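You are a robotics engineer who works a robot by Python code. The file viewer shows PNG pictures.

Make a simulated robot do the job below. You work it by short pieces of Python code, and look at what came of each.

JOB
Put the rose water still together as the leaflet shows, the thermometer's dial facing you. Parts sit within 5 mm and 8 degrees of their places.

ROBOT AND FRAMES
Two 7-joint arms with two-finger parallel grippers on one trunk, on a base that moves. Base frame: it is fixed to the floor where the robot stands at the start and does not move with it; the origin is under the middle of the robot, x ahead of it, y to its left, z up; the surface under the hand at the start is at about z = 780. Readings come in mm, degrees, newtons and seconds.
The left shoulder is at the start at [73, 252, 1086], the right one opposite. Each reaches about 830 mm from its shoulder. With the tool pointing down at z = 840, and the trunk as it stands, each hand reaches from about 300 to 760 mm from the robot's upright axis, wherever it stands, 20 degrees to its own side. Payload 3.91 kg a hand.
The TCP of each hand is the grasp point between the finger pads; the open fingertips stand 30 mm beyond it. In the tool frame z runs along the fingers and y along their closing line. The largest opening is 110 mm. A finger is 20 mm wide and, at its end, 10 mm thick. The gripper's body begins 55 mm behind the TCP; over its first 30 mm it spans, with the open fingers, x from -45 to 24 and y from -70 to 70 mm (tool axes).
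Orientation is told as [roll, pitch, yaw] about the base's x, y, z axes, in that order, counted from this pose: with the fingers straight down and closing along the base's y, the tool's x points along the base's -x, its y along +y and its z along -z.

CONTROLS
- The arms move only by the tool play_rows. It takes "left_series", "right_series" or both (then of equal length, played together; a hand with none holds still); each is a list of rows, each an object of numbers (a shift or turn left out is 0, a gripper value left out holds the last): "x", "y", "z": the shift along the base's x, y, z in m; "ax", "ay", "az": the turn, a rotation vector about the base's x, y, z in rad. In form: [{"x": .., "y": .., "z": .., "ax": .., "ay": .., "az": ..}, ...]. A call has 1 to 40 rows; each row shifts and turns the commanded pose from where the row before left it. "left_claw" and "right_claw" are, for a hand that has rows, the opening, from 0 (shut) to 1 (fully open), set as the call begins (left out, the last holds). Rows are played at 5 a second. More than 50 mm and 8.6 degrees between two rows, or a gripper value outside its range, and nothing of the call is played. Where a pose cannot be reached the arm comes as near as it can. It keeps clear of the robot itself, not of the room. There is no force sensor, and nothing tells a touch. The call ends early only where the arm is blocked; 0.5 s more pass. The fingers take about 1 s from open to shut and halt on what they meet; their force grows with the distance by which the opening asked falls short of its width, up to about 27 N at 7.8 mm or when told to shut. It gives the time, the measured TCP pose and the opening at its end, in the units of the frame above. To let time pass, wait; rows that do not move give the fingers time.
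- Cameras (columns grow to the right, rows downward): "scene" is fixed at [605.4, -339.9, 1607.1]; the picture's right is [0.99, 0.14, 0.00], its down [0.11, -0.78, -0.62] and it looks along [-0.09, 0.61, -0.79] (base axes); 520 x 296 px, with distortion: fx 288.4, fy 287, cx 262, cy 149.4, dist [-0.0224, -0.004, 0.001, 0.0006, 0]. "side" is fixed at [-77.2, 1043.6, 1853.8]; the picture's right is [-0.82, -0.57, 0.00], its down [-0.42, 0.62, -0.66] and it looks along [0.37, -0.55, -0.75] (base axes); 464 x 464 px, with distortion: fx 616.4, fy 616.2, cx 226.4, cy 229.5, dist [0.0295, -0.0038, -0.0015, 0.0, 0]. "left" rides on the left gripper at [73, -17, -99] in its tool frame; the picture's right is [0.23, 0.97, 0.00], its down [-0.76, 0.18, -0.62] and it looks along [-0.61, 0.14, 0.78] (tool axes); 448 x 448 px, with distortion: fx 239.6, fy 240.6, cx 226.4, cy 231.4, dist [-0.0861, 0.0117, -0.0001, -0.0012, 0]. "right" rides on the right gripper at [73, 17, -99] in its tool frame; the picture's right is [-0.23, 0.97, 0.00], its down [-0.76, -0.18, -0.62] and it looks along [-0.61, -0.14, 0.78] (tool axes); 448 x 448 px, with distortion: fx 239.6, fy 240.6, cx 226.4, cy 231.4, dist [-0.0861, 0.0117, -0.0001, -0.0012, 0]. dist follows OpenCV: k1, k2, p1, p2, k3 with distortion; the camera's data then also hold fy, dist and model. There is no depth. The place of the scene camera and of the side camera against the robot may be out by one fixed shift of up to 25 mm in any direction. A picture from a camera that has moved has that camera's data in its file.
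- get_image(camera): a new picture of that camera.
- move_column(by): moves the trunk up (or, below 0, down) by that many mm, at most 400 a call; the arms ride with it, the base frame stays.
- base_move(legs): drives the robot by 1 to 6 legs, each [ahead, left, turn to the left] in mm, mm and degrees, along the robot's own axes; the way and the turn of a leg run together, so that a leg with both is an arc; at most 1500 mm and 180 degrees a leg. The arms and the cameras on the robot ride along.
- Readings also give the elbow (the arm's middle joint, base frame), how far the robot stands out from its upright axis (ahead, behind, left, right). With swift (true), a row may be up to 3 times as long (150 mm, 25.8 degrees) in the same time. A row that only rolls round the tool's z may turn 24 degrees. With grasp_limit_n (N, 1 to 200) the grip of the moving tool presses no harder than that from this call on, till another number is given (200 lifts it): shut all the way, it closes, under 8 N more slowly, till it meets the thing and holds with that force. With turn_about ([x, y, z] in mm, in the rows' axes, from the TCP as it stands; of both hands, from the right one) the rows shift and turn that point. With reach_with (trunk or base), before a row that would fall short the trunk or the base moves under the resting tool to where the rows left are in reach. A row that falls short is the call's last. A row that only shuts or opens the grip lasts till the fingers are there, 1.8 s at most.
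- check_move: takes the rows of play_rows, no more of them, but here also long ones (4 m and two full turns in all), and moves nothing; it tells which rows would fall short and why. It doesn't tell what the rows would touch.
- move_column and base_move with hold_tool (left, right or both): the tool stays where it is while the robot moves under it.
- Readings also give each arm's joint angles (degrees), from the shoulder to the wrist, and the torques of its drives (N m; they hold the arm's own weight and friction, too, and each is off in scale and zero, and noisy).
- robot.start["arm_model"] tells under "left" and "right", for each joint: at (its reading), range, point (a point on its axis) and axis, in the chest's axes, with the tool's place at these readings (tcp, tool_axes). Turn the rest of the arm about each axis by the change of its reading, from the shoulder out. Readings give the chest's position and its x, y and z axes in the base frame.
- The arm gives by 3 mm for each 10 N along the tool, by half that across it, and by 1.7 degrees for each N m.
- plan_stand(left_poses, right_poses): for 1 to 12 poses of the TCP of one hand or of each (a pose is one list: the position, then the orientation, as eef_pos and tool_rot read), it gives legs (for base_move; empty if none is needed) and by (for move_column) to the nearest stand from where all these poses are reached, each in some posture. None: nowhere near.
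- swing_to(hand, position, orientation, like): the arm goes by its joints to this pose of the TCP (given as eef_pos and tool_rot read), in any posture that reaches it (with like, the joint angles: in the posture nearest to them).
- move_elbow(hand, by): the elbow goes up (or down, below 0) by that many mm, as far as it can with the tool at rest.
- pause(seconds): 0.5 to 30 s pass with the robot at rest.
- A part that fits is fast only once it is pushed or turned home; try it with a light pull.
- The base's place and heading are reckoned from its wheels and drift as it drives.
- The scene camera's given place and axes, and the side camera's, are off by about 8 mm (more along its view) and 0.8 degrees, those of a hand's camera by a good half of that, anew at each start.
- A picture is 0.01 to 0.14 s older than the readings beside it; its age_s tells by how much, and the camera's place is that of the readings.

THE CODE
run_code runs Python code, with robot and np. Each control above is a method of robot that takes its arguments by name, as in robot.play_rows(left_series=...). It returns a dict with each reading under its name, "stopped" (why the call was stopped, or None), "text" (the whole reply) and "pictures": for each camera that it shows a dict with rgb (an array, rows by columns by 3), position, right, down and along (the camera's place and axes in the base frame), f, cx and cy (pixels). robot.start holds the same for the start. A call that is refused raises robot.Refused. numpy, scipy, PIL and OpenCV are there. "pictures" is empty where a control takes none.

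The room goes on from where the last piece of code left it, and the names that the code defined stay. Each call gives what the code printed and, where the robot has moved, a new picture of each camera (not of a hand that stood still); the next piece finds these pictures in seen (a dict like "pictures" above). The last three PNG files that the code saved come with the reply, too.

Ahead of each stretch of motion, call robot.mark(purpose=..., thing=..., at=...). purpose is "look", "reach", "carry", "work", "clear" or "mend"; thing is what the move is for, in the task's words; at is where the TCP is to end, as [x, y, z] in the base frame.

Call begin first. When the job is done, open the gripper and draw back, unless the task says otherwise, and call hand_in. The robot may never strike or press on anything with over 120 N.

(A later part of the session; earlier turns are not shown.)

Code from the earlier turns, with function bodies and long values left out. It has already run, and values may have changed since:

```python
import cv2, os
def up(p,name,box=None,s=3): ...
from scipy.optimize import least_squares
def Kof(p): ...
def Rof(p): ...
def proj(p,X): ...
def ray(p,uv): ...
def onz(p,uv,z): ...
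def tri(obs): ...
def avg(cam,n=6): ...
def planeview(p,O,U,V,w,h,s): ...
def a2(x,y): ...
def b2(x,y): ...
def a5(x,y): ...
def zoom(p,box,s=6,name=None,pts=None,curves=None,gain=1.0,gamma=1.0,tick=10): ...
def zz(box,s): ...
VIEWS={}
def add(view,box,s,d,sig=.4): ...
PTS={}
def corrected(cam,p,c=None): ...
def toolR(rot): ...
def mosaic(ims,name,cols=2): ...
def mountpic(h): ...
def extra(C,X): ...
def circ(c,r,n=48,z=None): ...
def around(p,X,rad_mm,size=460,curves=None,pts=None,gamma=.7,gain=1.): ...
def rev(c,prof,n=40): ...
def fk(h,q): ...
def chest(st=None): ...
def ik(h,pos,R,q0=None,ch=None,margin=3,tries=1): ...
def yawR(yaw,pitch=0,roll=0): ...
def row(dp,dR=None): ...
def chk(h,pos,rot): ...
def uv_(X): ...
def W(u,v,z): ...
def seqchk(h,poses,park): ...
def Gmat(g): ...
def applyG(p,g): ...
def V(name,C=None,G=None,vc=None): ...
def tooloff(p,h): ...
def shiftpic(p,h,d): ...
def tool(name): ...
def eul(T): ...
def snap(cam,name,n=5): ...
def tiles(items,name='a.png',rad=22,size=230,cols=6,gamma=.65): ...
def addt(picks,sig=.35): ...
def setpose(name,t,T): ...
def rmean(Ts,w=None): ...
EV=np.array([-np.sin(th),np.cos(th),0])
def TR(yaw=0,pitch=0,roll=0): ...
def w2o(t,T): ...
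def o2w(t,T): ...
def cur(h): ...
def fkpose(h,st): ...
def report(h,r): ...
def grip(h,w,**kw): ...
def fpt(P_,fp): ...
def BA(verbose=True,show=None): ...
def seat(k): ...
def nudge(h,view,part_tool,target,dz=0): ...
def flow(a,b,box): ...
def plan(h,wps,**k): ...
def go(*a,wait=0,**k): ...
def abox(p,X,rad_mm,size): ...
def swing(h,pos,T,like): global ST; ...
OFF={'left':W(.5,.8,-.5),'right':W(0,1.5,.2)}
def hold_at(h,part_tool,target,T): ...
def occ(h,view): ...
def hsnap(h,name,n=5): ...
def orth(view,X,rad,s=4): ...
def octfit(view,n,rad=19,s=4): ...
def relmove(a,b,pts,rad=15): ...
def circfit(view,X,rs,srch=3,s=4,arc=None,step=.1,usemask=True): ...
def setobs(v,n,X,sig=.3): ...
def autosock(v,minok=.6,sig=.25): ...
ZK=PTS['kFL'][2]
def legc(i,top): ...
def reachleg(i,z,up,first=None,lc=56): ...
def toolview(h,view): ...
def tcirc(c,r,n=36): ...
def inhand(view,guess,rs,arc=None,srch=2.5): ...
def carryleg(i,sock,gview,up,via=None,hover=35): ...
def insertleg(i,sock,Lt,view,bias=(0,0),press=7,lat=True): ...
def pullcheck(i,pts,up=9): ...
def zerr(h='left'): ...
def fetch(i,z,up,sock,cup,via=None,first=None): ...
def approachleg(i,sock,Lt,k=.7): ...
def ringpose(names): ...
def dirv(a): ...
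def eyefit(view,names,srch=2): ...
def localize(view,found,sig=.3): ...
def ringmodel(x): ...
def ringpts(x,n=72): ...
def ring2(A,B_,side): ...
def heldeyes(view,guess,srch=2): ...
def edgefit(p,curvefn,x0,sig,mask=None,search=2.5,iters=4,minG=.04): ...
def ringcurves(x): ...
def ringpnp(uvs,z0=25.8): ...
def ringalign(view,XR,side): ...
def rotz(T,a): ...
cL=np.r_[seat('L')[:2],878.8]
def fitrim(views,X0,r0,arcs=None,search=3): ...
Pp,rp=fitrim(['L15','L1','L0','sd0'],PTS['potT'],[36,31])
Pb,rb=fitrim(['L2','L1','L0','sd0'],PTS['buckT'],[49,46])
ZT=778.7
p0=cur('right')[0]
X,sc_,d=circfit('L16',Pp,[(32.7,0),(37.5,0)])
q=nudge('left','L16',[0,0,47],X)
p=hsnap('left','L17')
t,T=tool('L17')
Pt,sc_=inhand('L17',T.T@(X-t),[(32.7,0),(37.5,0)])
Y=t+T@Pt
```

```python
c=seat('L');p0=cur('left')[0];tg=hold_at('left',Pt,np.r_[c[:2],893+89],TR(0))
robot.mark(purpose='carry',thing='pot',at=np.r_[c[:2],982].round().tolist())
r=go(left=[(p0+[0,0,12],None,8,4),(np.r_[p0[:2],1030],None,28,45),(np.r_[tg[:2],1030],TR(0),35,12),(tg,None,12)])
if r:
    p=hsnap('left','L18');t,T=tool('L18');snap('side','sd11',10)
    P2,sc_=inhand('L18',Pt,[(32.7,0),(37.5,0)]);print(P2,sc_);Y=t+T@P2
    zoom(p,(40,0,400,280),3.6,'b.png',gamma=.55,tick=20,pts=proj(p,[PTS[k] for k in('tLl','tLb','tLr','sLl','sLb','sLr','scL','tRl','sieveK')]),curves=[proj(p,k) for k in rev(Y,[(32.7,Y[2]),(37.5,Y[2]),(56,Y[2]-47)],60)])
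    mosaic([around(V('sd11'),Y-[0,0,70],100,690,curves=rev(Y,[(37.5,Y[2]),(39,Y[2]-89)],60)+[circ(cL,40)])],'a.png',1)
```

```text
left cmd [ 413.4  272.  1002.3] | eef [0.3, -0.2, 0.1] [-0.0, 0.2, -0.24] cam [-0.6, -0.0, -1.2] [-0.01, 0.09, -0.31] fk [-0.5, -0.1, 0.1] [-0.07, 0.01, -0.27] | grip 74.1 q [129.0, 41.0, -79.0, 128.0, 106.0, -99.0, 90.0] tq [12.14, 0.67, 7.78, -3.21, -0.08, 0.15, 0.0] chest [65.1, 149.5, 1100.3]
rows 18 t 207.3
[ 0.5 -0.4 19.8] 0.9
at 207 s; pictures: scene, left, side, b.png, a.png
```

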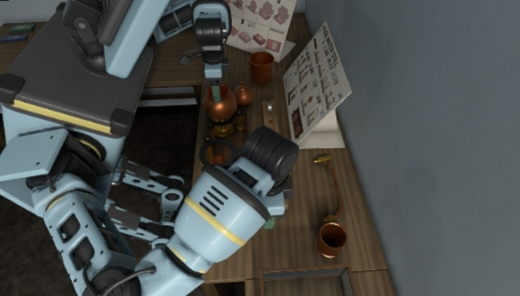

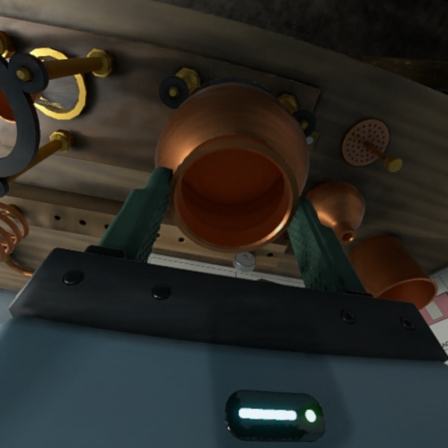

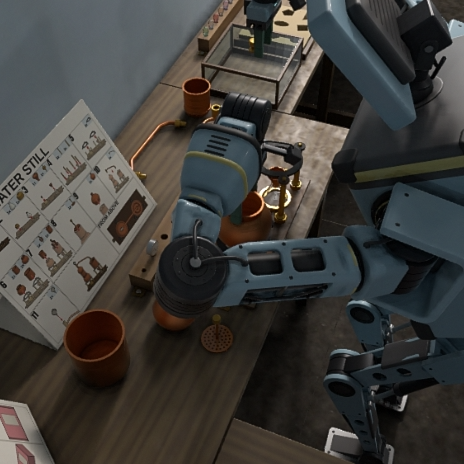

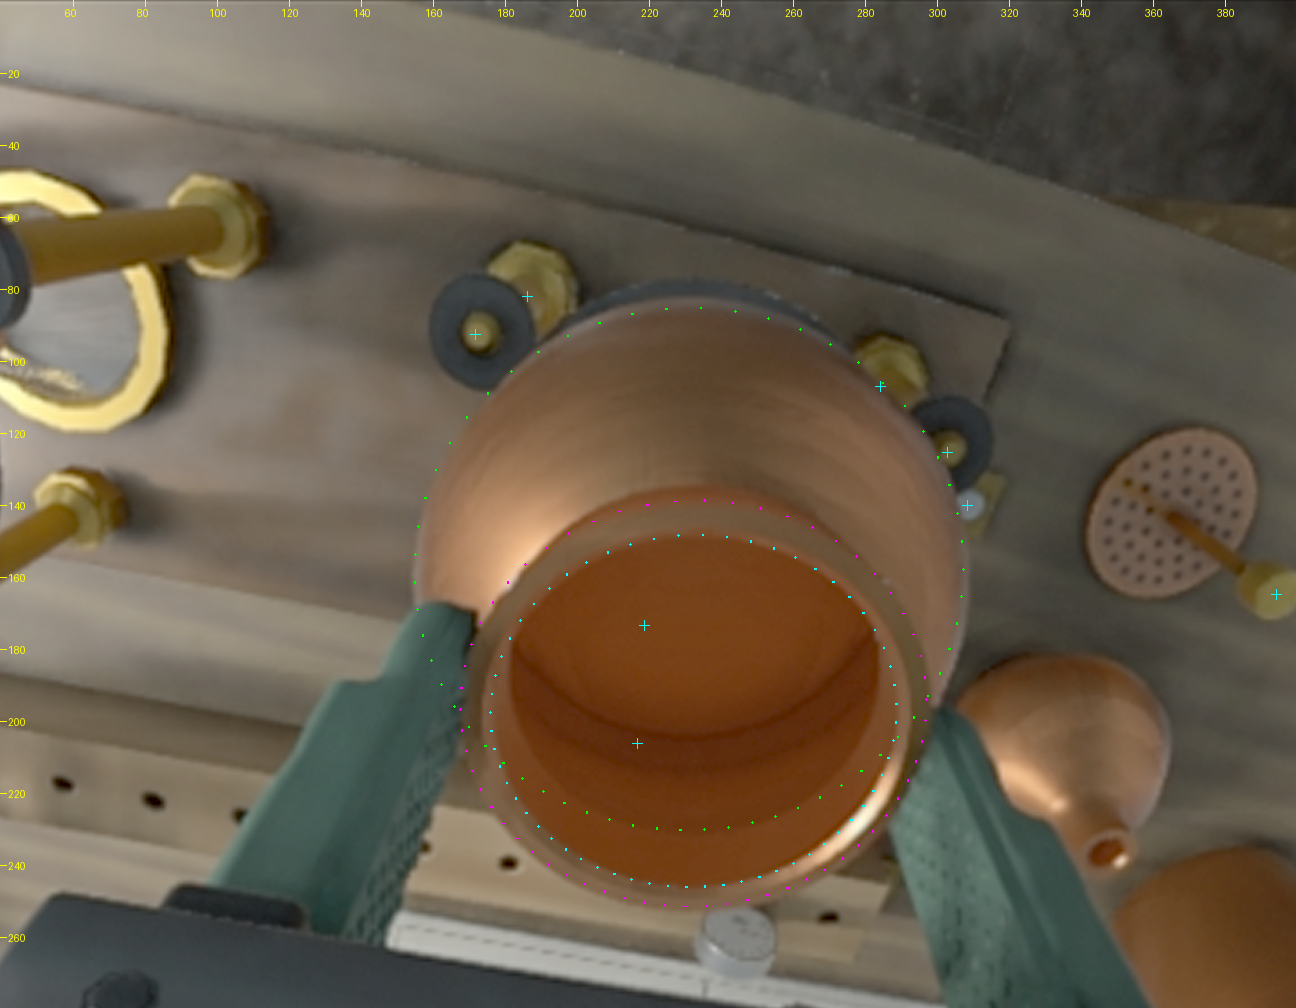

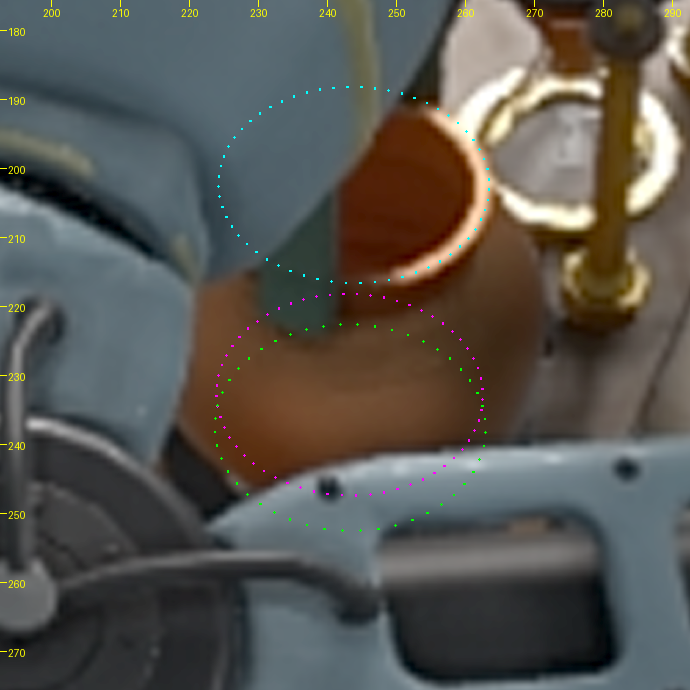

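```python
tv17,tv18=toolview('left','L17'),toolview('left','L18')
mosaic([zoom(V(v),b,8,gamma=.5) for b in((195,70,275,150),(195,215,275,265)) for v in('L17','L18')],'b.png',2)
tiles([('L18',['tLr','tLl','tRl','sRl','sRb','sieveK','headT','sieveC'])],size=230,cols=6,rad=16)
```

```text
at 207 s; pictures: b.png, a.png
```

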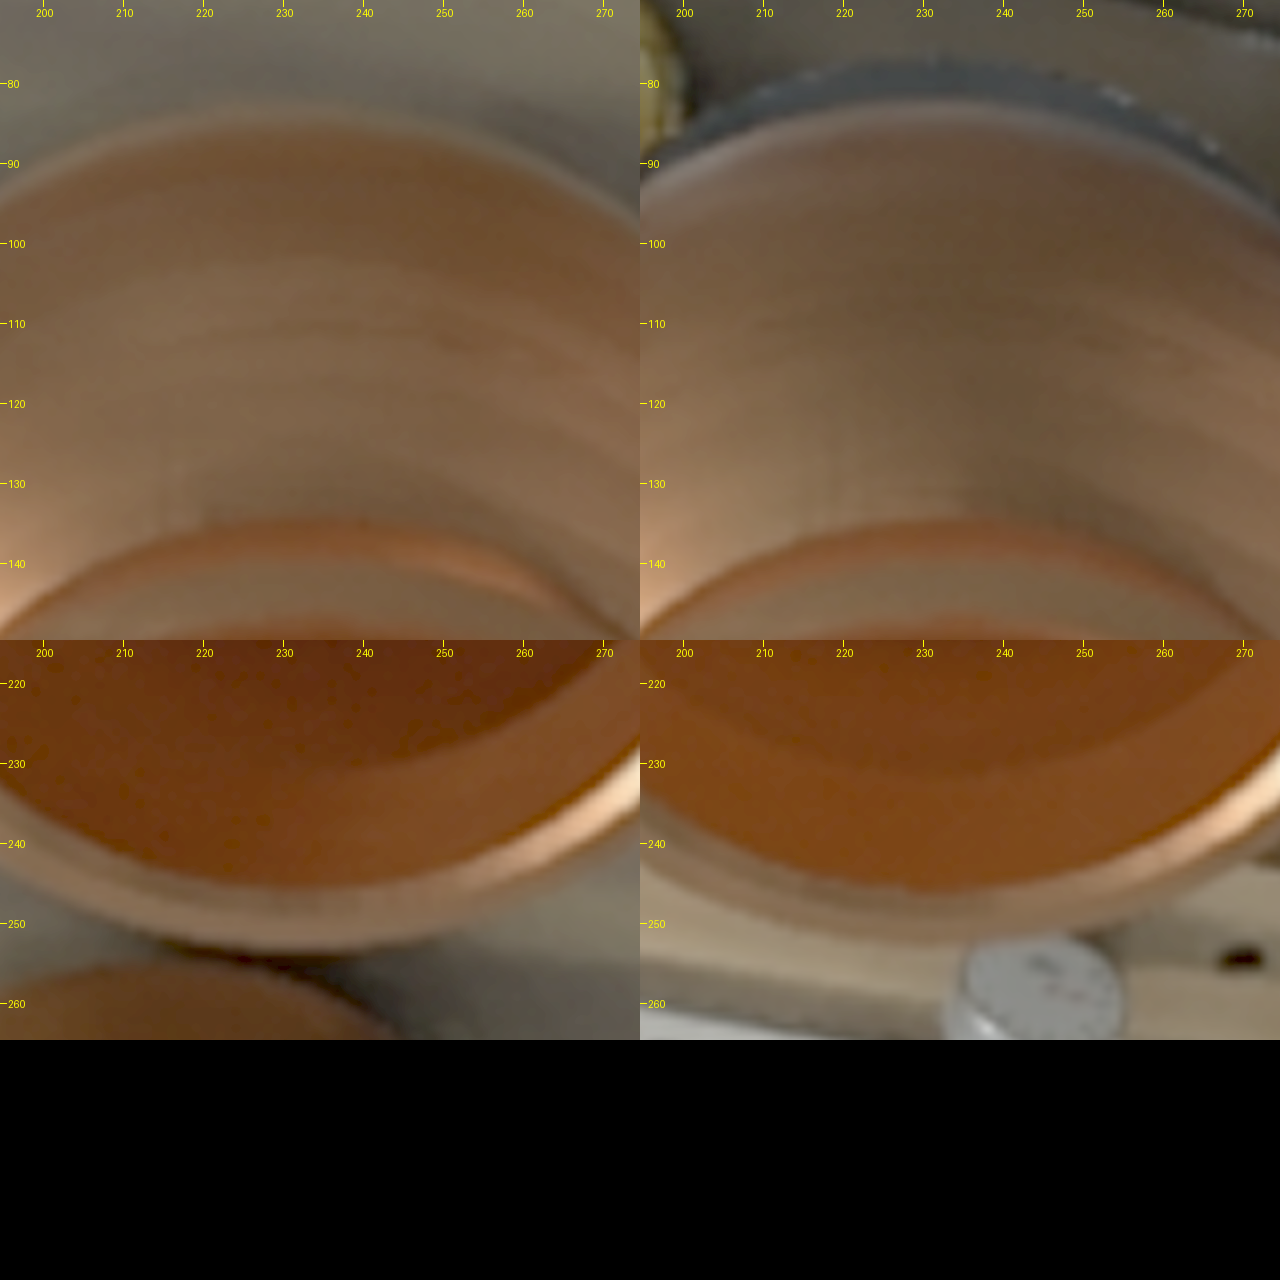

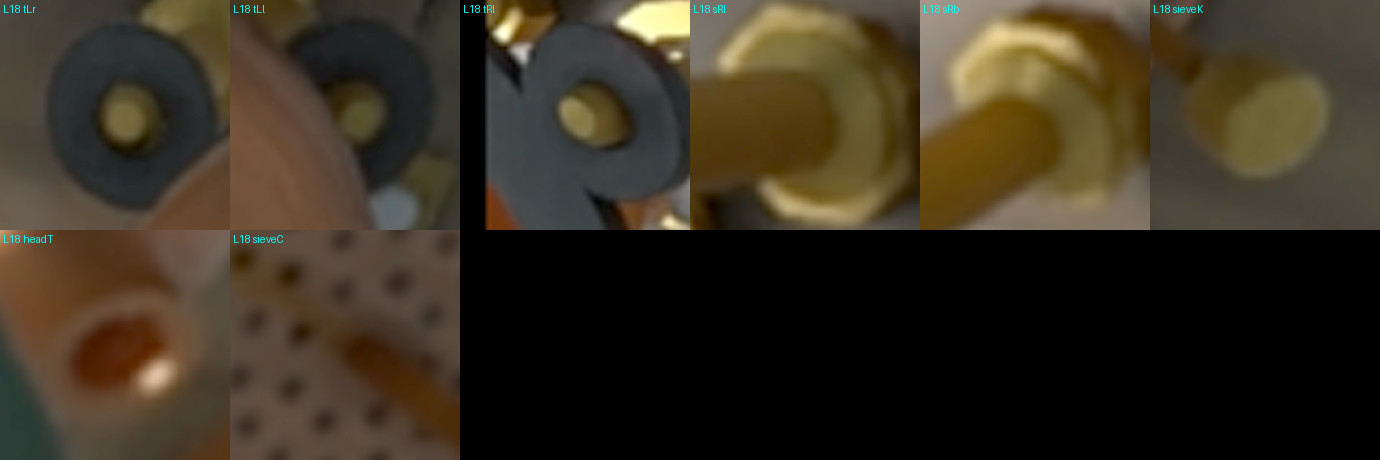

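```python
addt([(123,119),(361,120),(574,116),(805,115,.5),(1039,120,.6),(1276,126),(124,360,.4)],sig=.3)
BA(verbose=False);t,T=tool('L18');Pt=np.array([.7,-.3,19.8])
q=nudge('left','L18',Pt+[0,0,89],seat('L'));print(uv_(t+T@(Pt+[0,0,89])))
zb=(t+T@(Pt+[0,0,89]))[2]
r=go(left=[(q+[0,0,-8],None,8,3),(q+[0,0,873-zb-1],None,5)])
p=hsnap('left','L19');t,T=tool('L19');print(zerr(),uv_(t+T@(Pt+[0,0,89])),flow('L18','L19',(200,236,262,250)),flow('L18','L19',(205,128,262,150)))
```

```text
correction [-0.5  0.6  0. ]
[412.8 271.4 892. ]
left cmd [413.  272.6 982.3] | eef [0.1, 0.9, -1.7] [-0.0, 0.1, -0.24] cam [-1.1, 0.7, -2.3] [-0.01, -0.05, -0.24] fk [-0.6, 0.4, -0.5] [0.02, 0.13, -0.25] | grip 74.1 q [127.0, 41.0, -80.0, 130.0, 103.0, -97.0, 90.0] tq [12.06, 1.06, 7.67, -2.8, 0.02, 0.14, -0.08] chest [65.1, 149.6, 1100.3]
rows 4 t 208.4
-1.9866342023988182 [411.8 273.1 871.5] [0.05, -0.07, 0.97] [-0.22, 0.06, 0.98]
at 208 s; pictures: scene, left, side
```

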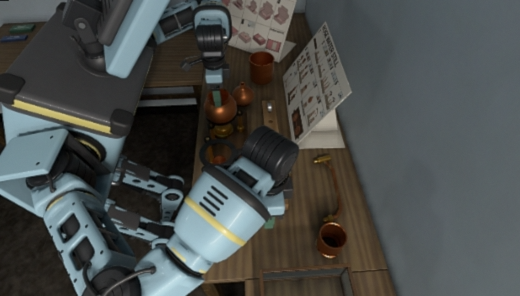

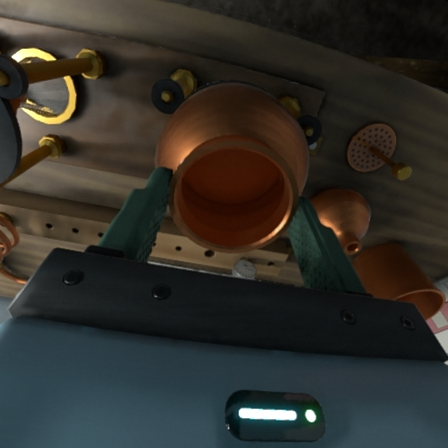

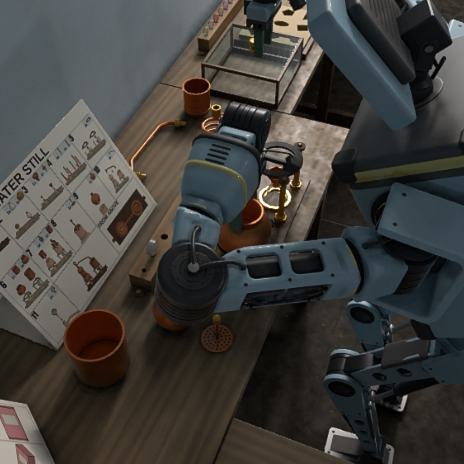

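```python
r=go(left=[(cur('left')[0]+[0,0,-6]-.4*EV,None,4)])
p=hsnap('left','L20');t,T=tool('L20');print(zerr(),uv_(t+T@(Pt+[0,0,89])),flow('L19','L20',(200,236,262,250)),relmove('L19','L20',['tLr','sRl','sieveC','sRb'],rad=13))
```

```text
left cmd [413.  272.2 976.3] | eef [-0.4, 1.2, 3.7] [0.0, 0.0, -0.24] cam [-0.4, 0.3, 2.8] [-0.09, -0.13, -0.23] fk [1.1, 0.8, 4.8] [-0.08, -0.11, -0.19] | grip 74.1 q [127.0, 41.0, -80.0, 130.0, 102.0, -97.0, 90.0] tq [8.35, -0.77, 4.3, -2.1, -0.15, 0.77, 0.01] chest [65.7, 150.1, 1100.4]
rows 2 t 209.0
3.254441692725436 [412.  272.6 870.7] [0.01, -0.0, 1.0] ([0.35, -0.32, -1.18], 4, np.float64(0.11))
at 209 s; pictures: scene, side
```

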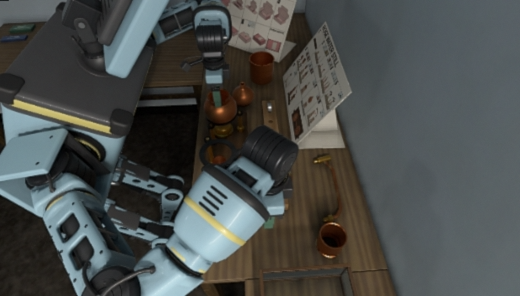

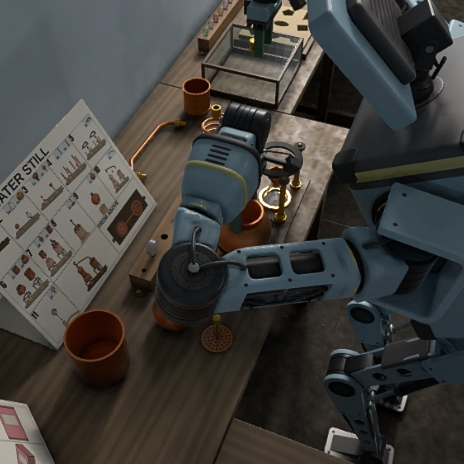

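```python
PTS['pot']=t+T@Pt
print('other leaflet',[uv_(onz(V('sc0'),q_,779)) for q_ in[(278,62),(226,45),(296,44)]],uv_(onz(V('L1'),(279,263),779)),uv_(onz(V('L1'),(447,165),779)))
for z in(850,950,1040): print(z,uv_(onz(V('sc0'),(295,0),z)))
r=go(left=[(cur('left')[0]+[0,0,3.5],None,5)])
p0=cur('left')[0]
robot.mark(purpose='clear',thing='pot',at=(p0+[0,0,35]).round().tolist())
r=go(left=[(p0+[0,0,32],None,20)],lc=88,wait=2)
p=hsnap('left','L21')
robot.mark(purpose='reach',thing='bucket',at=np.r_[Pb[:2],895].round().tolist())
r=go(left=[(np.r_[Pb[:2],1000]-OFF['left'],TR(0),45,45),(np.r_[Pb[:2],932]-OFF['left'],None,22)],lc=62)
p=hsnap('left','L22')
X,sc_,d=circfit('L22',Pb,[(49.3,0),(53,0)]);print(sc_,d)
mosaic([around(p,Pb-[0,0,20],85,690,curves=rev(X,[(49.3,X[2]),(53,X[2])],60)),around(V('L21'),PTS['pot']-[0,0,20],85,690,curves=rev(PTS['pot'],[(32.7,PTS['pot'][2]),(37.5,PTS['pot'][2])],60))],'a.png',2)
```

```text
other leaflet [array([666. , 712.9, 779. ]), array([414. , 876.7, 779. ]), array([774.9, 866.5, 779. ])] [665.8 714.5 779. ] [362.4 932.2 779. ]
850 [ 810.9 1213.6  850. ]
950 [770.2 987.8 950. ]
1040 [ 733.5  784.6 1040. ]
left cmd [413.  272.2 979.8] | eef [1.8, 0.9, 0.1] [-0.0, 0.1, -0.24] cam [0.1, -1.5, -0.4] [0.11, -0.09, -0.31] fk [0.2, -1.1, 0.8] [-0.05, 0.03, -0.21] | grip 74.0 q [127.0, 41.0, -80.0, 130.0, 102.0, -97.0, 90.0] tq [10.85, -0.4, 6.87, -2.87, -0.01, 0.32, 0.01] chest [65.8, 149.2, 1100.2]
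rows 2 t 209.8
left cmd [ 413.   272.2 1011.8] | eef [-1.3, -2.0, -0.4] [-0.1, -0.0, -0.24] cam [-0.0, -0.9, -0.7] [-0.05, -0.14, -0.17] fk [-0.8, -1.0, -0.1] [-0.01, -0.0, -0.25] | grip 88.0 q [130.0, 40.0, -78.0, 128.0, 107.0, -100.0, 90.0] tq [11.17, -0.37, 6.38, -3.33, -0.05, 0.01, 0.01] chest [65.7, 149.1, 1100.2]
rows 6 t 211.7
left cmd [578.2 587.6 932.5] | eef [0.6, 0.8, 0.1] [0.0, 0.0, -0.24] cam [-1.2, -0.1, -0.9] [0.02, -0.03, -0.27] fk [-0.7, 0.1, 0.3] [-0.04, -0.0, -0.22] | grip 61.6 q [118.0, 66.0, -81.0, 87.0, 88.0, -97.0, 21.0] tq [11.45, 2.2, 7.71, 0.13, 0.0, 0.11, 0.07] chest [65.7, 149.1, 1100.7]
rows 14 t 214.9
0.94 [-0.2, 0.4]
at 215 s; pictures: scene, left, side, a.png
```

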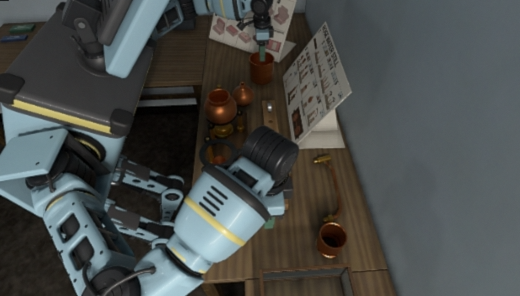

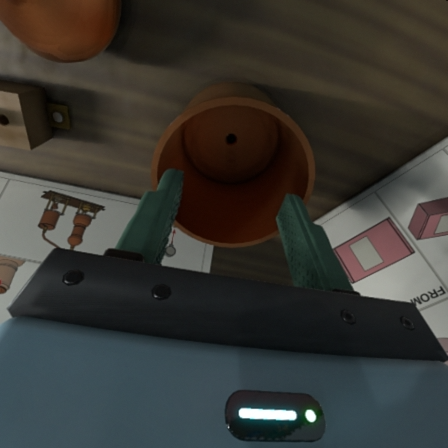

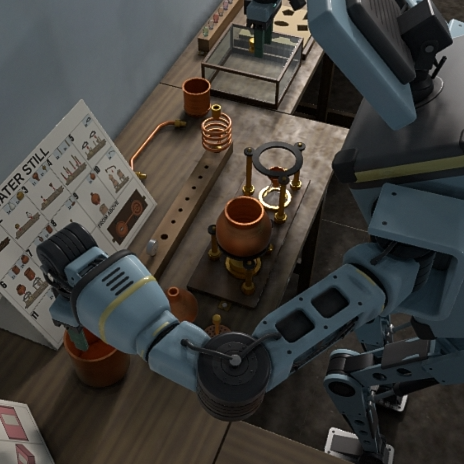

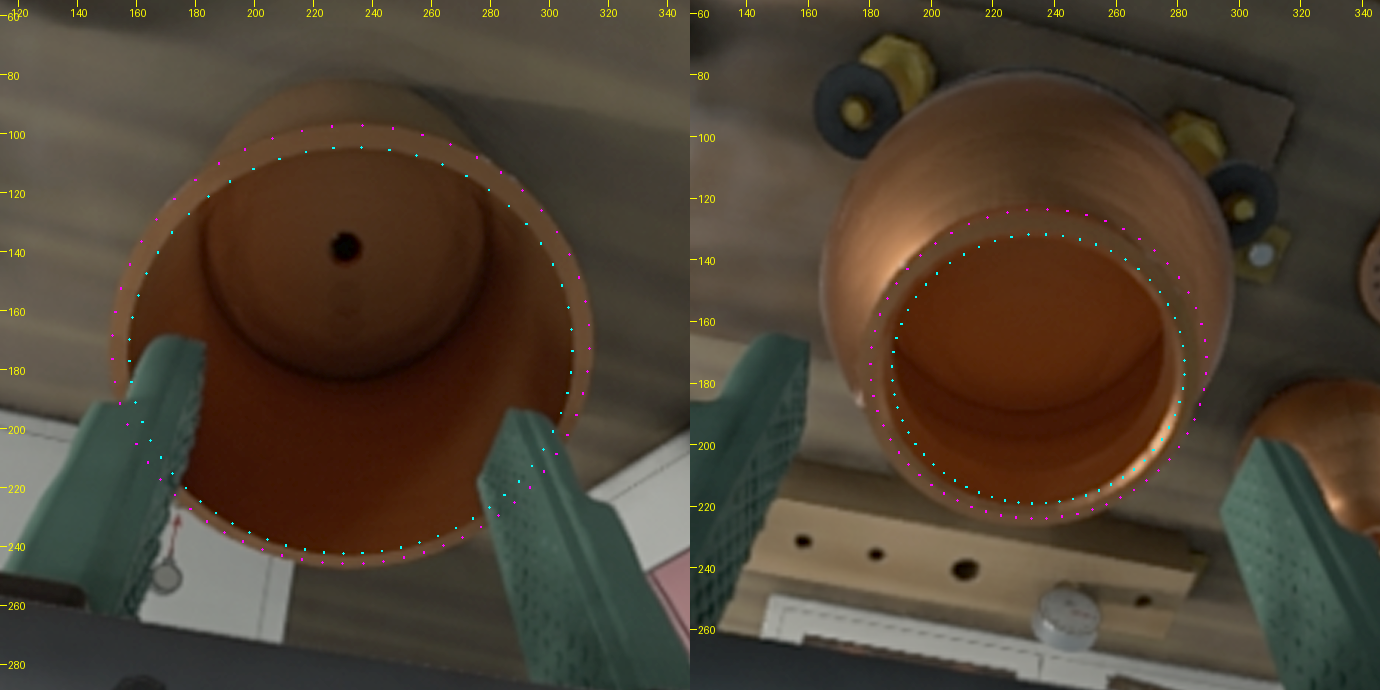

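```python
q=nudge('left','L22',[0,0,43],X);t,T=tool('L22');Xb=X.copy()
r=go(left=[(q+[0,0,895-t[2]],None,14)])
r=grip('left',94)
p=hsnap('left','L23',3);t,T=tool('L23')
Bt,sc_=inhand('L23',T.T@(X-t),[(49.3,0),(53.3,0)]);print(Bt,sc_);Y=t+T@Bt
mosaic([around(p,Y-[0,0,20],85,690,curves=rev(Y,[(49.3,Y[2]),(53.3,Y[2]),(5,ZT+10)],60))],'a.png',1)
```

```text
correction [-0.4  0.3  0. ]
left cmd [577.8 587.9 895.4] | eef [1.3, 0.2, 0.7] [-0.0, 0.1, -0.24] cam [-2.2, 0.0, -0.3] [-0.02, -0.13, -0.29] fk [-0.4, -0.4, 0.3] [-0.06, 0.03, -0.23] | grip 61.6 q [114.0, 66.0, -81.0, 87.0, 87.0, -92.0, 21.0] tq [11.28, 2.23, 7.73, -0.79, -0.07, 0.15, -0.02] chest [65.6, 149.1, 1100.7]
rows 4 t 216.1
left cmd [577.8 587.9 895.4] | eef [1.3, 0.4, 0.4] [-0.1, 0.1, -0.24] cam [-2.1, 0.2, -0.6] [-0.1, -0.14, -0.28] fk [0.0, -0.4, 0.2] [-0.1, -0.07, -0.23] | grip 78.8 q [114.0, 66.0, -81.0, 87.0, 87.0, -92.0, 21.0] tq [11.92, 2.22, 8.21, -0.36, 0.05, 0.04, 0.01] chest [65.7, 149.2, 1100.7]
rows 1 t 221.3
[0.2 0.  6.1] 0.91
at 223 s; pictures: scene, left, side, a.png
```

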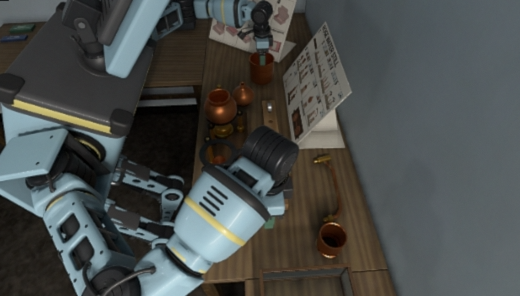

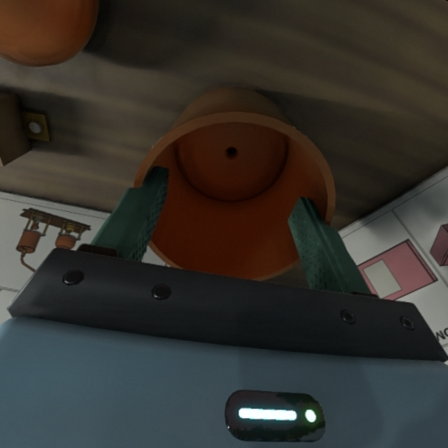

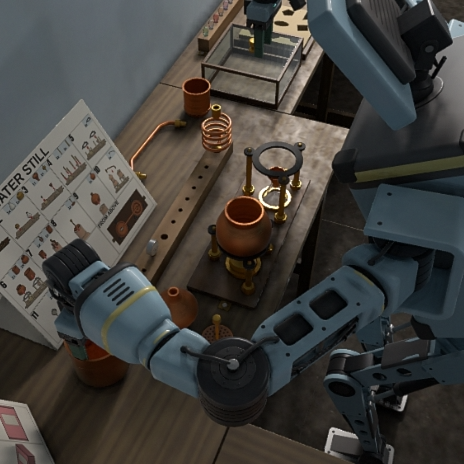

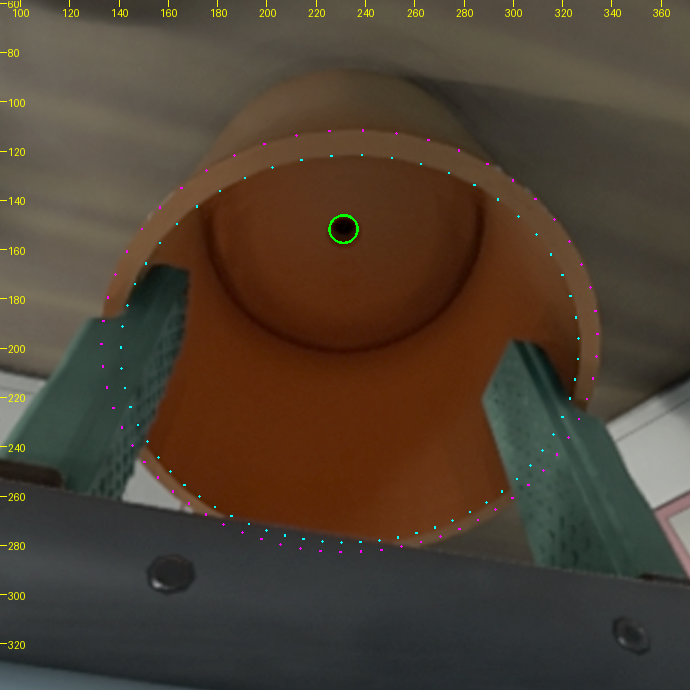

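```python
c=seat('R');p0=cur('left')[0];tg=hold_at('left',Bt+[0,0,110.5],np.r_[c[:2],931],TR(0))
robot.mark(purpose='carry',thing='bucket',at=np.r_[c[:2],1027].round().tolist())
r=go(left=[(p0+[0,0,12],None,8,4),(np.r_[p0[:2],1040],None,28,60),(W(570,235,1080),None,40,70),(np.r_[tg[:2],1080],TR(0),35,12),(tg,None,12)])
if r:
    p=hsnap('left','L24',4);t,T=tool('L24')
    B2,sc_=inhand('L24',Bt,[(49.3,0),(53.3,0)]);print(B2,sc_,flow('L23','L24',(218,140,245,165)));Y=t+T@B2
    zoom(p,(40,0,448,280),3.3,'b.png',gamma=.55,tick=20,pts=proj(p,[PTS[k] for k in('tRl','tRr','sRl','sRr','scR','tLr','coilT')]),curves=[proj(p,k) for k in rev(Y,[(49.3,Y[2]),(53.3,Y[2]),(5,Y[2]-100.5)],60)])
    tiles([('L24',['tRr','tRl','tLr','sLr','scR','rkR','coilT','bFR'])],size=230,cols=6,rad=16)
```

```text
left cmd [ 412.9   61.8 1048.1] | eef [0.4, -0.3, 0.9] [0.0, 0.0, -0.24] cam [0.9, -0.2, -0.2] [0.02, -0.08, -0.26] fk [-0.8, -0.0, -0.4] [0.02, -0.01, -0.29] | grip 78.8 q [141.0, 3.0, -84.0, 99.0, 112.0, -94.0, 98.0] tq [12.66, 4.81, 8.37, -4.67, -0.01, 0.14, -0.12] chest [65.6, 149.9, 1097.0]
rows 26 t 228.8
[ 0.1 -0.1  6.1] 0.81 [-1.13, 3.88, 0.65]
at 230 s; pictures: scene, left, side, b.png, a.png
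```

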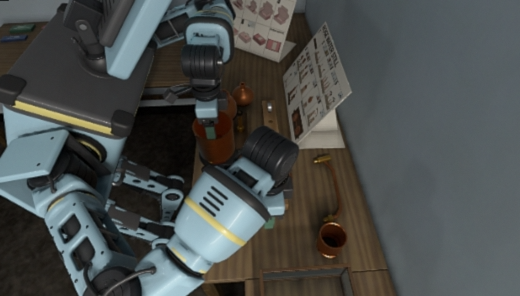

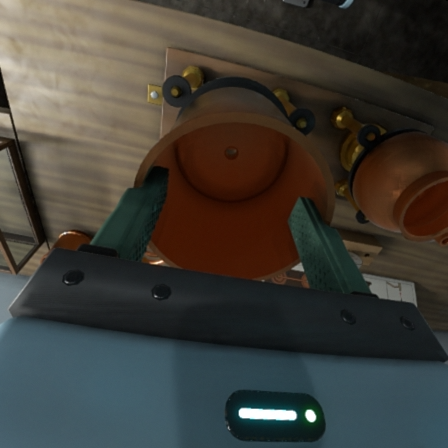

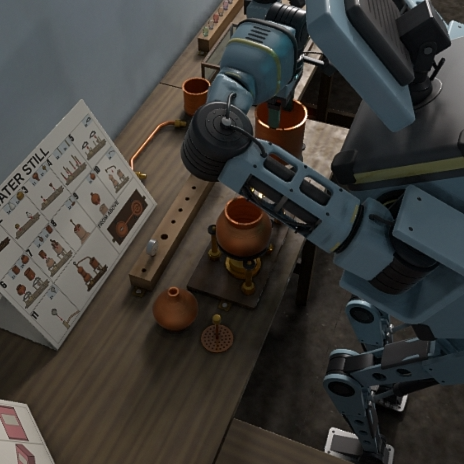

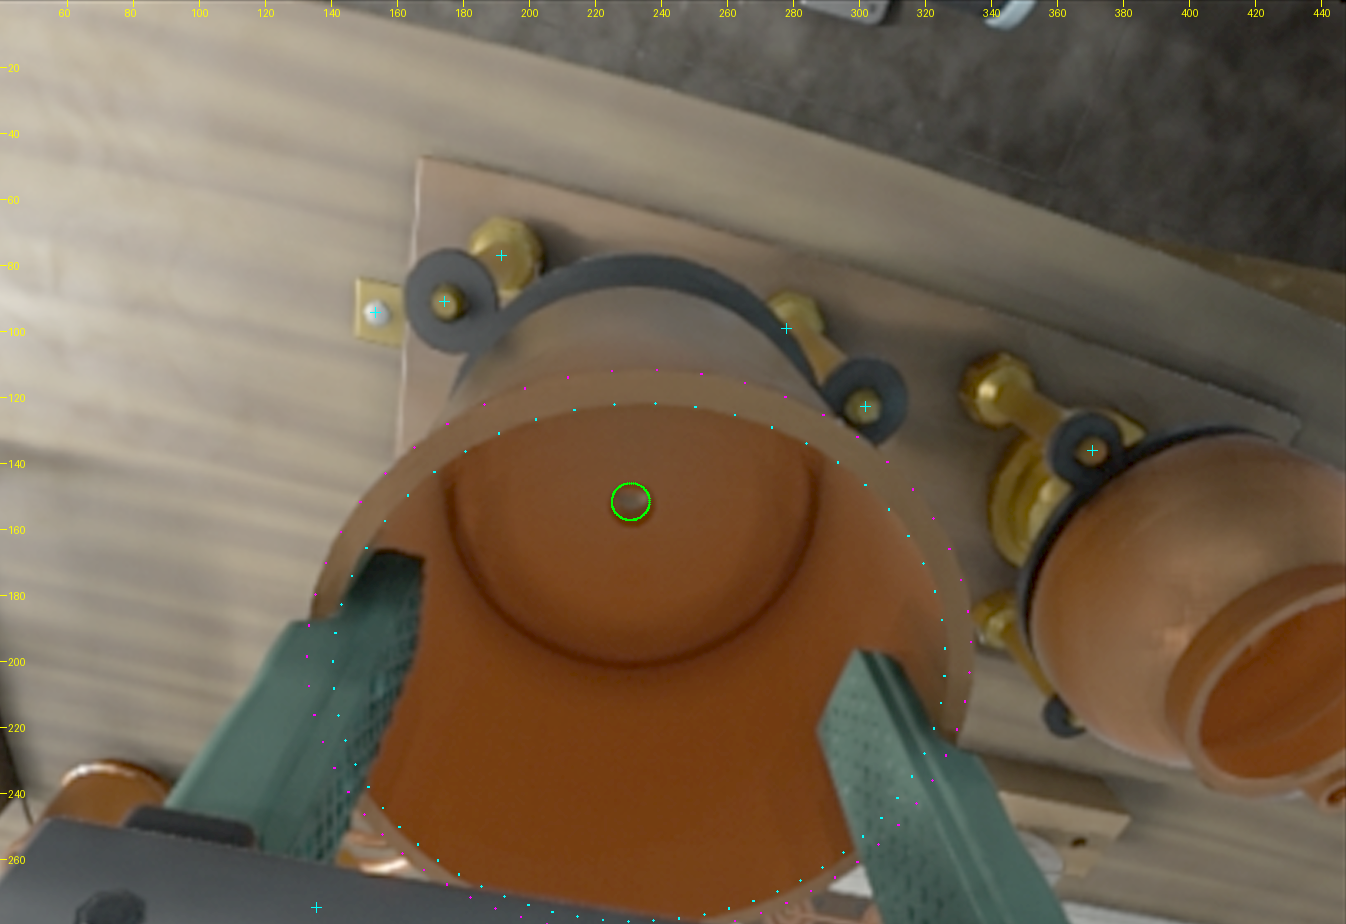

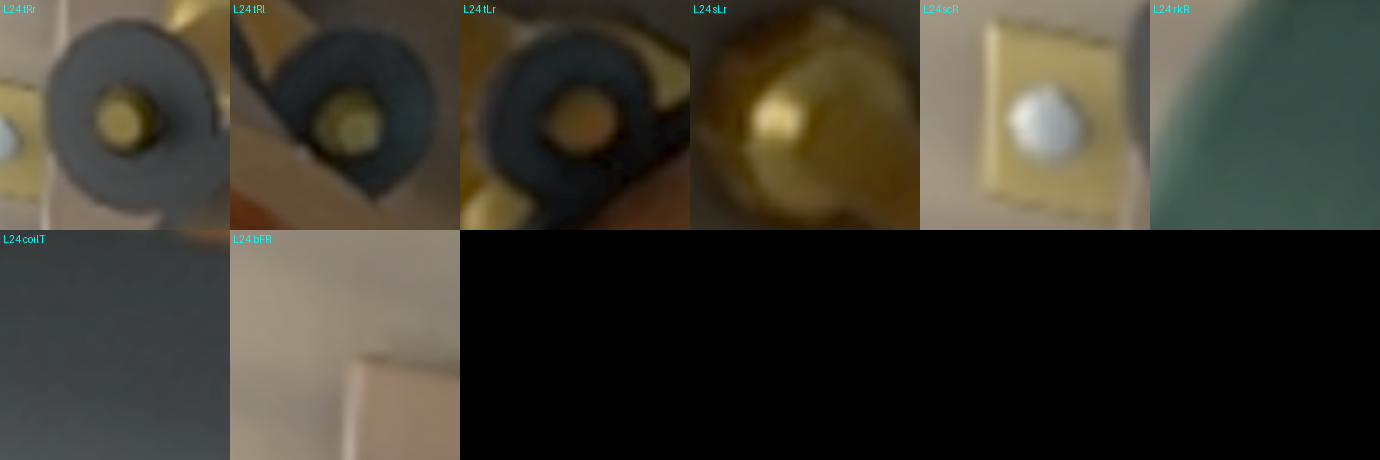

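```python
addt([(121,122),(356,129),(590,126,.5),(1048,123,.4),(355,359,.7)],sig=.3)
BA(verbose=False);t,T=tool('L24');Bt=np.array([.1,0,6.1])
q=nudge('left','L24',Bt+[0,0,110.5],seat('R'));zb=(t+T@(Bt+[0,0,110.5]))[2];print(zb)
r=go(left=[(q+[0,0,-8],None,8,3),(q+[0,0,910.5-zb-3],None,5)])
p=hsnap('left','L25',4);t,T=tool('L25');print(zerr(),uv_(t+T@(Bt+[0,0,110.5])),flow('L24','L25',(195,185,270,208)),flow('L24','L25',(200,106,270,128)))
```

```text
correction [-1.  1.  0.]
931.5225914130466
left cmd [ 411.9   62.7 1024.1] | eef [1.5, 0.9, 2.9] [-0.2, 0.1, -0.24] cam [-0.2, -0.2, 1.6] [-0.11, -0.02, -0.14] fk [0.6, 0.3, 3.3] [-0.12, -0.07, -0.27] | grip 78.8 q [139.0, 4.0, -85.0, 101.0, 109.0, -92.0, 99.0] tq [10.13, 2.28, 6.11, -3.21, -0.17, 0.7, 0.01] chest [66.3, 149.5, 1097.6]
rows 5 t 233.7
2.2622903547207898 [412.4  62.8 909.7] [-0.1, -0.0, 0.99] [0.27, 0.16, 0.84]
at 235 s; pictures: scene, left, side
```

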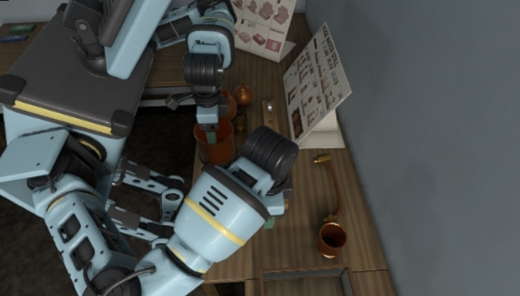

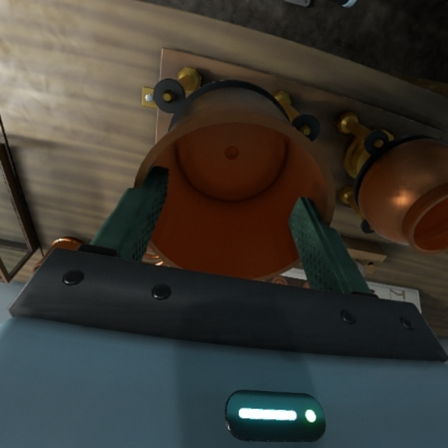

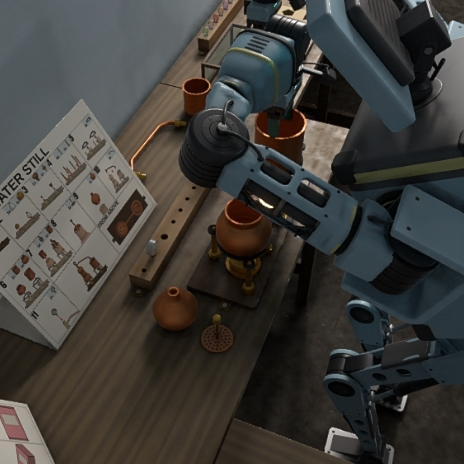

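```python
PTS['bucket']=t+T@Bt
Pc,rc_=fitrim(['R31','R0','R1','sd10'],PTS['coilT'],[11.5],search=2)
C=PTS['coilT'];print(uv_(C))
def coilc(C): return [circ(C,11),circ(C,5.5),circ(C-[0,0,25],11),circ(np.r_[C[:2],ZK],5),circ(np.r_[C[:2],ZK+8],36),circ(np.r_[C[:2],C[2]-45],36)]
mosaic([around(V(v),C-[0,0,65],85,460,curves=coilc(C)) for v in('R31','sd10','Lh6','L12','R0','sc0')],'a.png',3)
Pk,rk=fitrim(['R31','sd10','sc0','R29'],PTS['colT'],[36.5,32.5],search=1.5)
mosaic([around(V(v),Pk-[0,0,40],65,460,curves=rev(Pk,[(36.5,Pk[2]),(32.5,Pk[2]),(36.5,ZT+12),(30,ZT)],60)) for v in('R31','sd10','sc0','R29','R30','R0')],'b.png',3)
```

```text
rim [593.4 -18.3 943.2] [10.5] n 106 med 0.37
[591.2 -20.7 946.7]
rim [ 718.7 -189.3  859. ] [31.7 31.7] n 337 med 0.2
at 235 s; pictures: a.png, b.png
```

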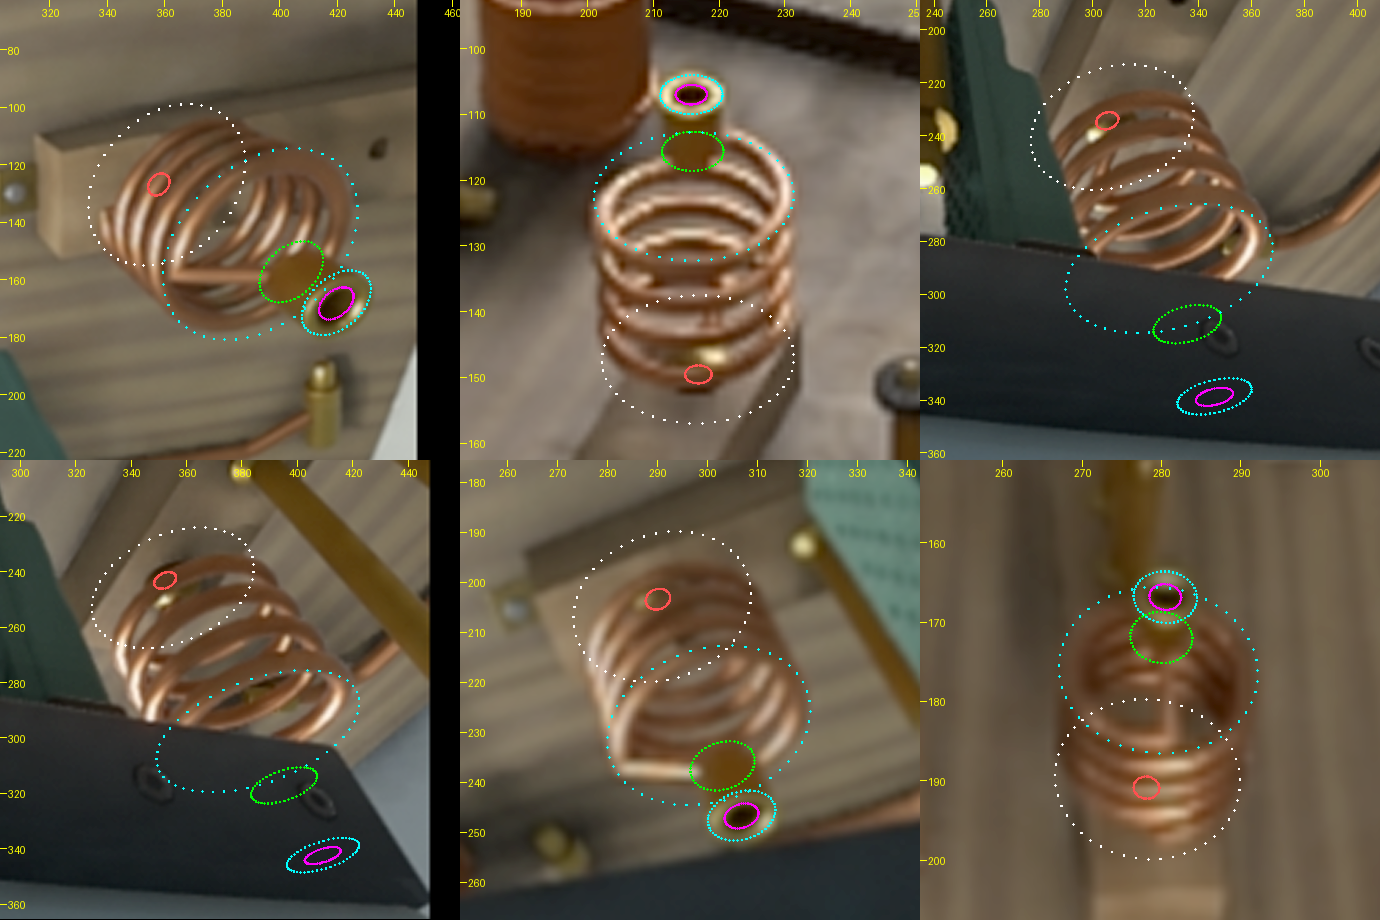

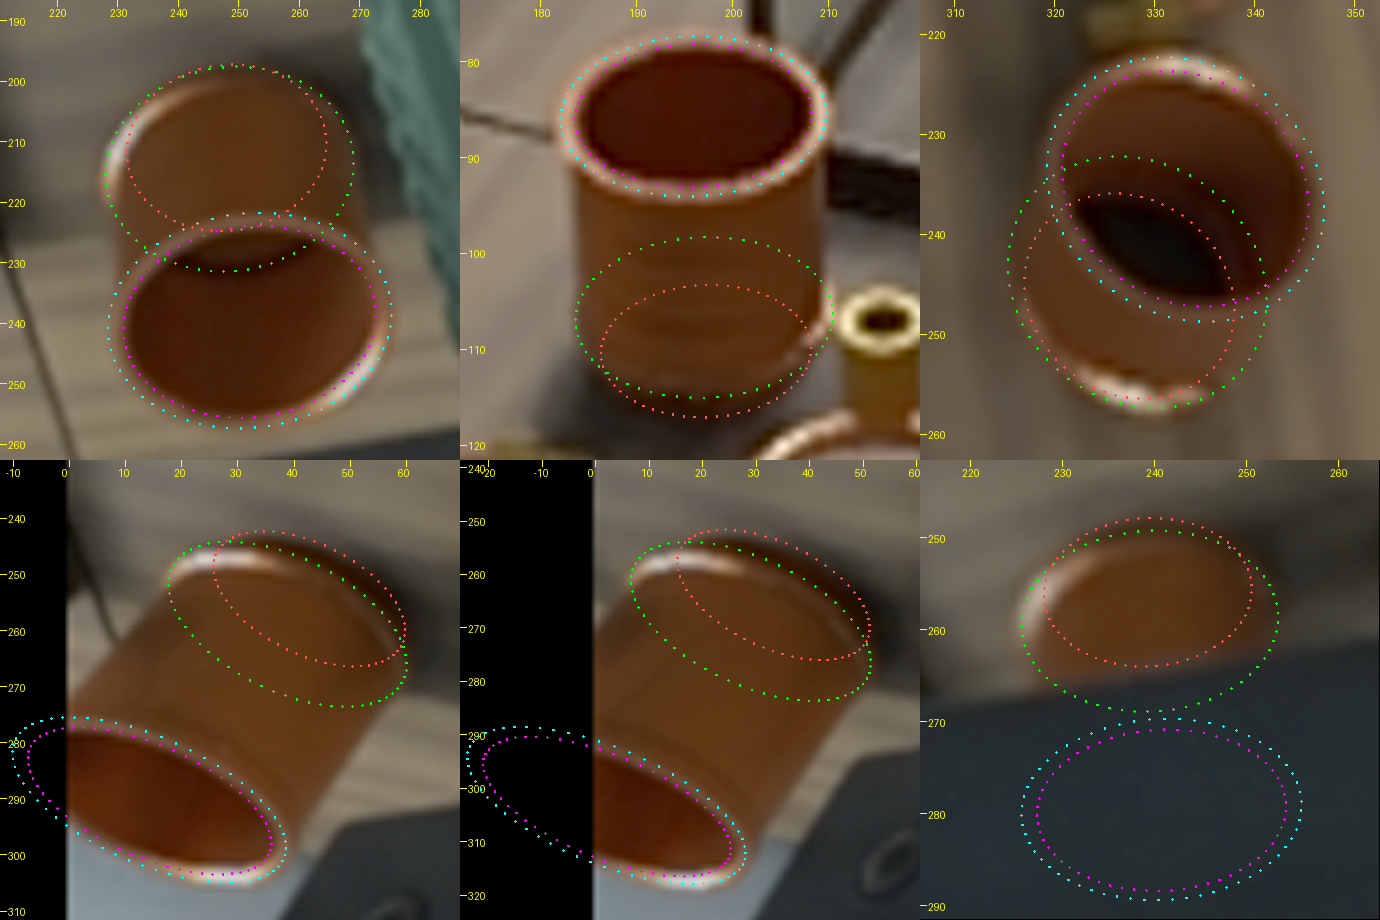

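```python
r=go(left=[(cur('left')[0]+[0,0,2.3],None,4)])
p0=cur('left')[0];OFF['right']=W(.2,1.3,0)
robot.mark(purpose='reach',thing='coil (left hand draws back)',at=np.r_[C[:2],957].round().tolist())
r=go(left=[(np.r_[p0[:2],1075],None,25,25),(W(440,300,1075),TR(0),45,60),(W(420,520,1040),TR(0),45)],lc=60,right=[(np.r_[C[:2],1030]-OFF['right'],TR(0),25,20),(np.r_[C[:2],988]-OFF['right'],None,14)],rc=44,wait=2)
p=hsnap('right','R32');hsnap('left','L26');snap('scene','sc12',10);snap('side','sd12',10)
X,sc_,d=circfit('R32',C,[(11,0),(5.7,0)]);print(sc_,d)
mosaic([around(p,C-[0,0,50],55,690,curves=coilc(X)),around(V('sd12'),PTS['bucket']-[0,0,80],130,690,curves=[circ(PTS['bucket'],53.3),circ(PTS['bucket'],49.3),circ(PTS['pot'],37.5)])],'a.png',2)
tiles([('R32',['rkR','kFR','kBR','coilT','colT','tRb','sRb'])],'b.png',size=230,cols=6,rad=18)
```

```text
left cmd [ 411.9   62.7 1026.4] | eef [1.5, 0.5, 0.6] [-0.1, -0.0, -0.24] cam [-0.3, -0.1, -0.4] [-0.16, -0.15, -0.19] fk [0.8, -0.1, 0.6] [-0.11, -0.05, -0.18] | grip 78.8 q [139.0, 4.0, -85.0, 101.0, 109.0, -92.0, 99.0] tq [11.87, 2.38, 7.5, -4.1, -0.17, 0.38, 0.06] chest [66.6, 149.2, 1097.4]
rows 1 t 237.7
left cmd [ 420.  520. 1040.] | eef [-0.2, 0.1, -1.5] [-0.1, -0.1, -0.33] cam [0.4, 0.2, -2.3] [-0.31, -0.08, -0.32] fk [0.4, -0.2, -1.6] [-0.35, -0.1, -0.25] | grip 60.3 q [132.0, 80.0, -76.0, 122.0, 106.0, -110.0, 45.0] tq [7.12, -2.72, 6.78, -2.79, -0.04, -0.09, 0.01] chest [65.9, 148.8, 1098.6]
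right cmd [591. -22. 988.] | eef [1.7, 1.5, -0.4] [-0.0, 0.2, -0.23] cam [2.3, 1.5, -0.4] [0.0, 0.19, -0.31] fk [1.2, 1.4, -0.7] [0.05, 0.24, -0.27] | grip 43.9 q [130.0, 30.0, -88.0, 89.0, -82.0, 97.0, -121.0] tq [20.47, -0.43, 7.83, -0.91, -0.01, 0.02, -0.01] chest [65.9, 148.8, 1098.6]
rows 17 t 242.5
0.9 [1.6, 0.5]
Traceback (most recent call last):
  File "code102", line 9, in <module>
    tiles([('R32',['rkR','kFR','kBR','coilT','colT','tRb','sRb'])],'b.png',size=230,cols=6,rad=18)
    ~~~~~^^^^^^^^^^^^^^^^^^^^^^^^^^^^^^^^^^^^^^^^^^^^^^^^^^^^^^^^^^^^^^^^^^^^^^^^^^^^^^^^^^^^^^^^^
  File "code14", line 37, in tiles
    X=PTS[n];d=(X-p['position'])@p['along'];uv=proj(p,X)[0]
      ~~~^^^
KeyError: 'kBR'
at 242 s; pictures: scene, right, left, side, a.png
```

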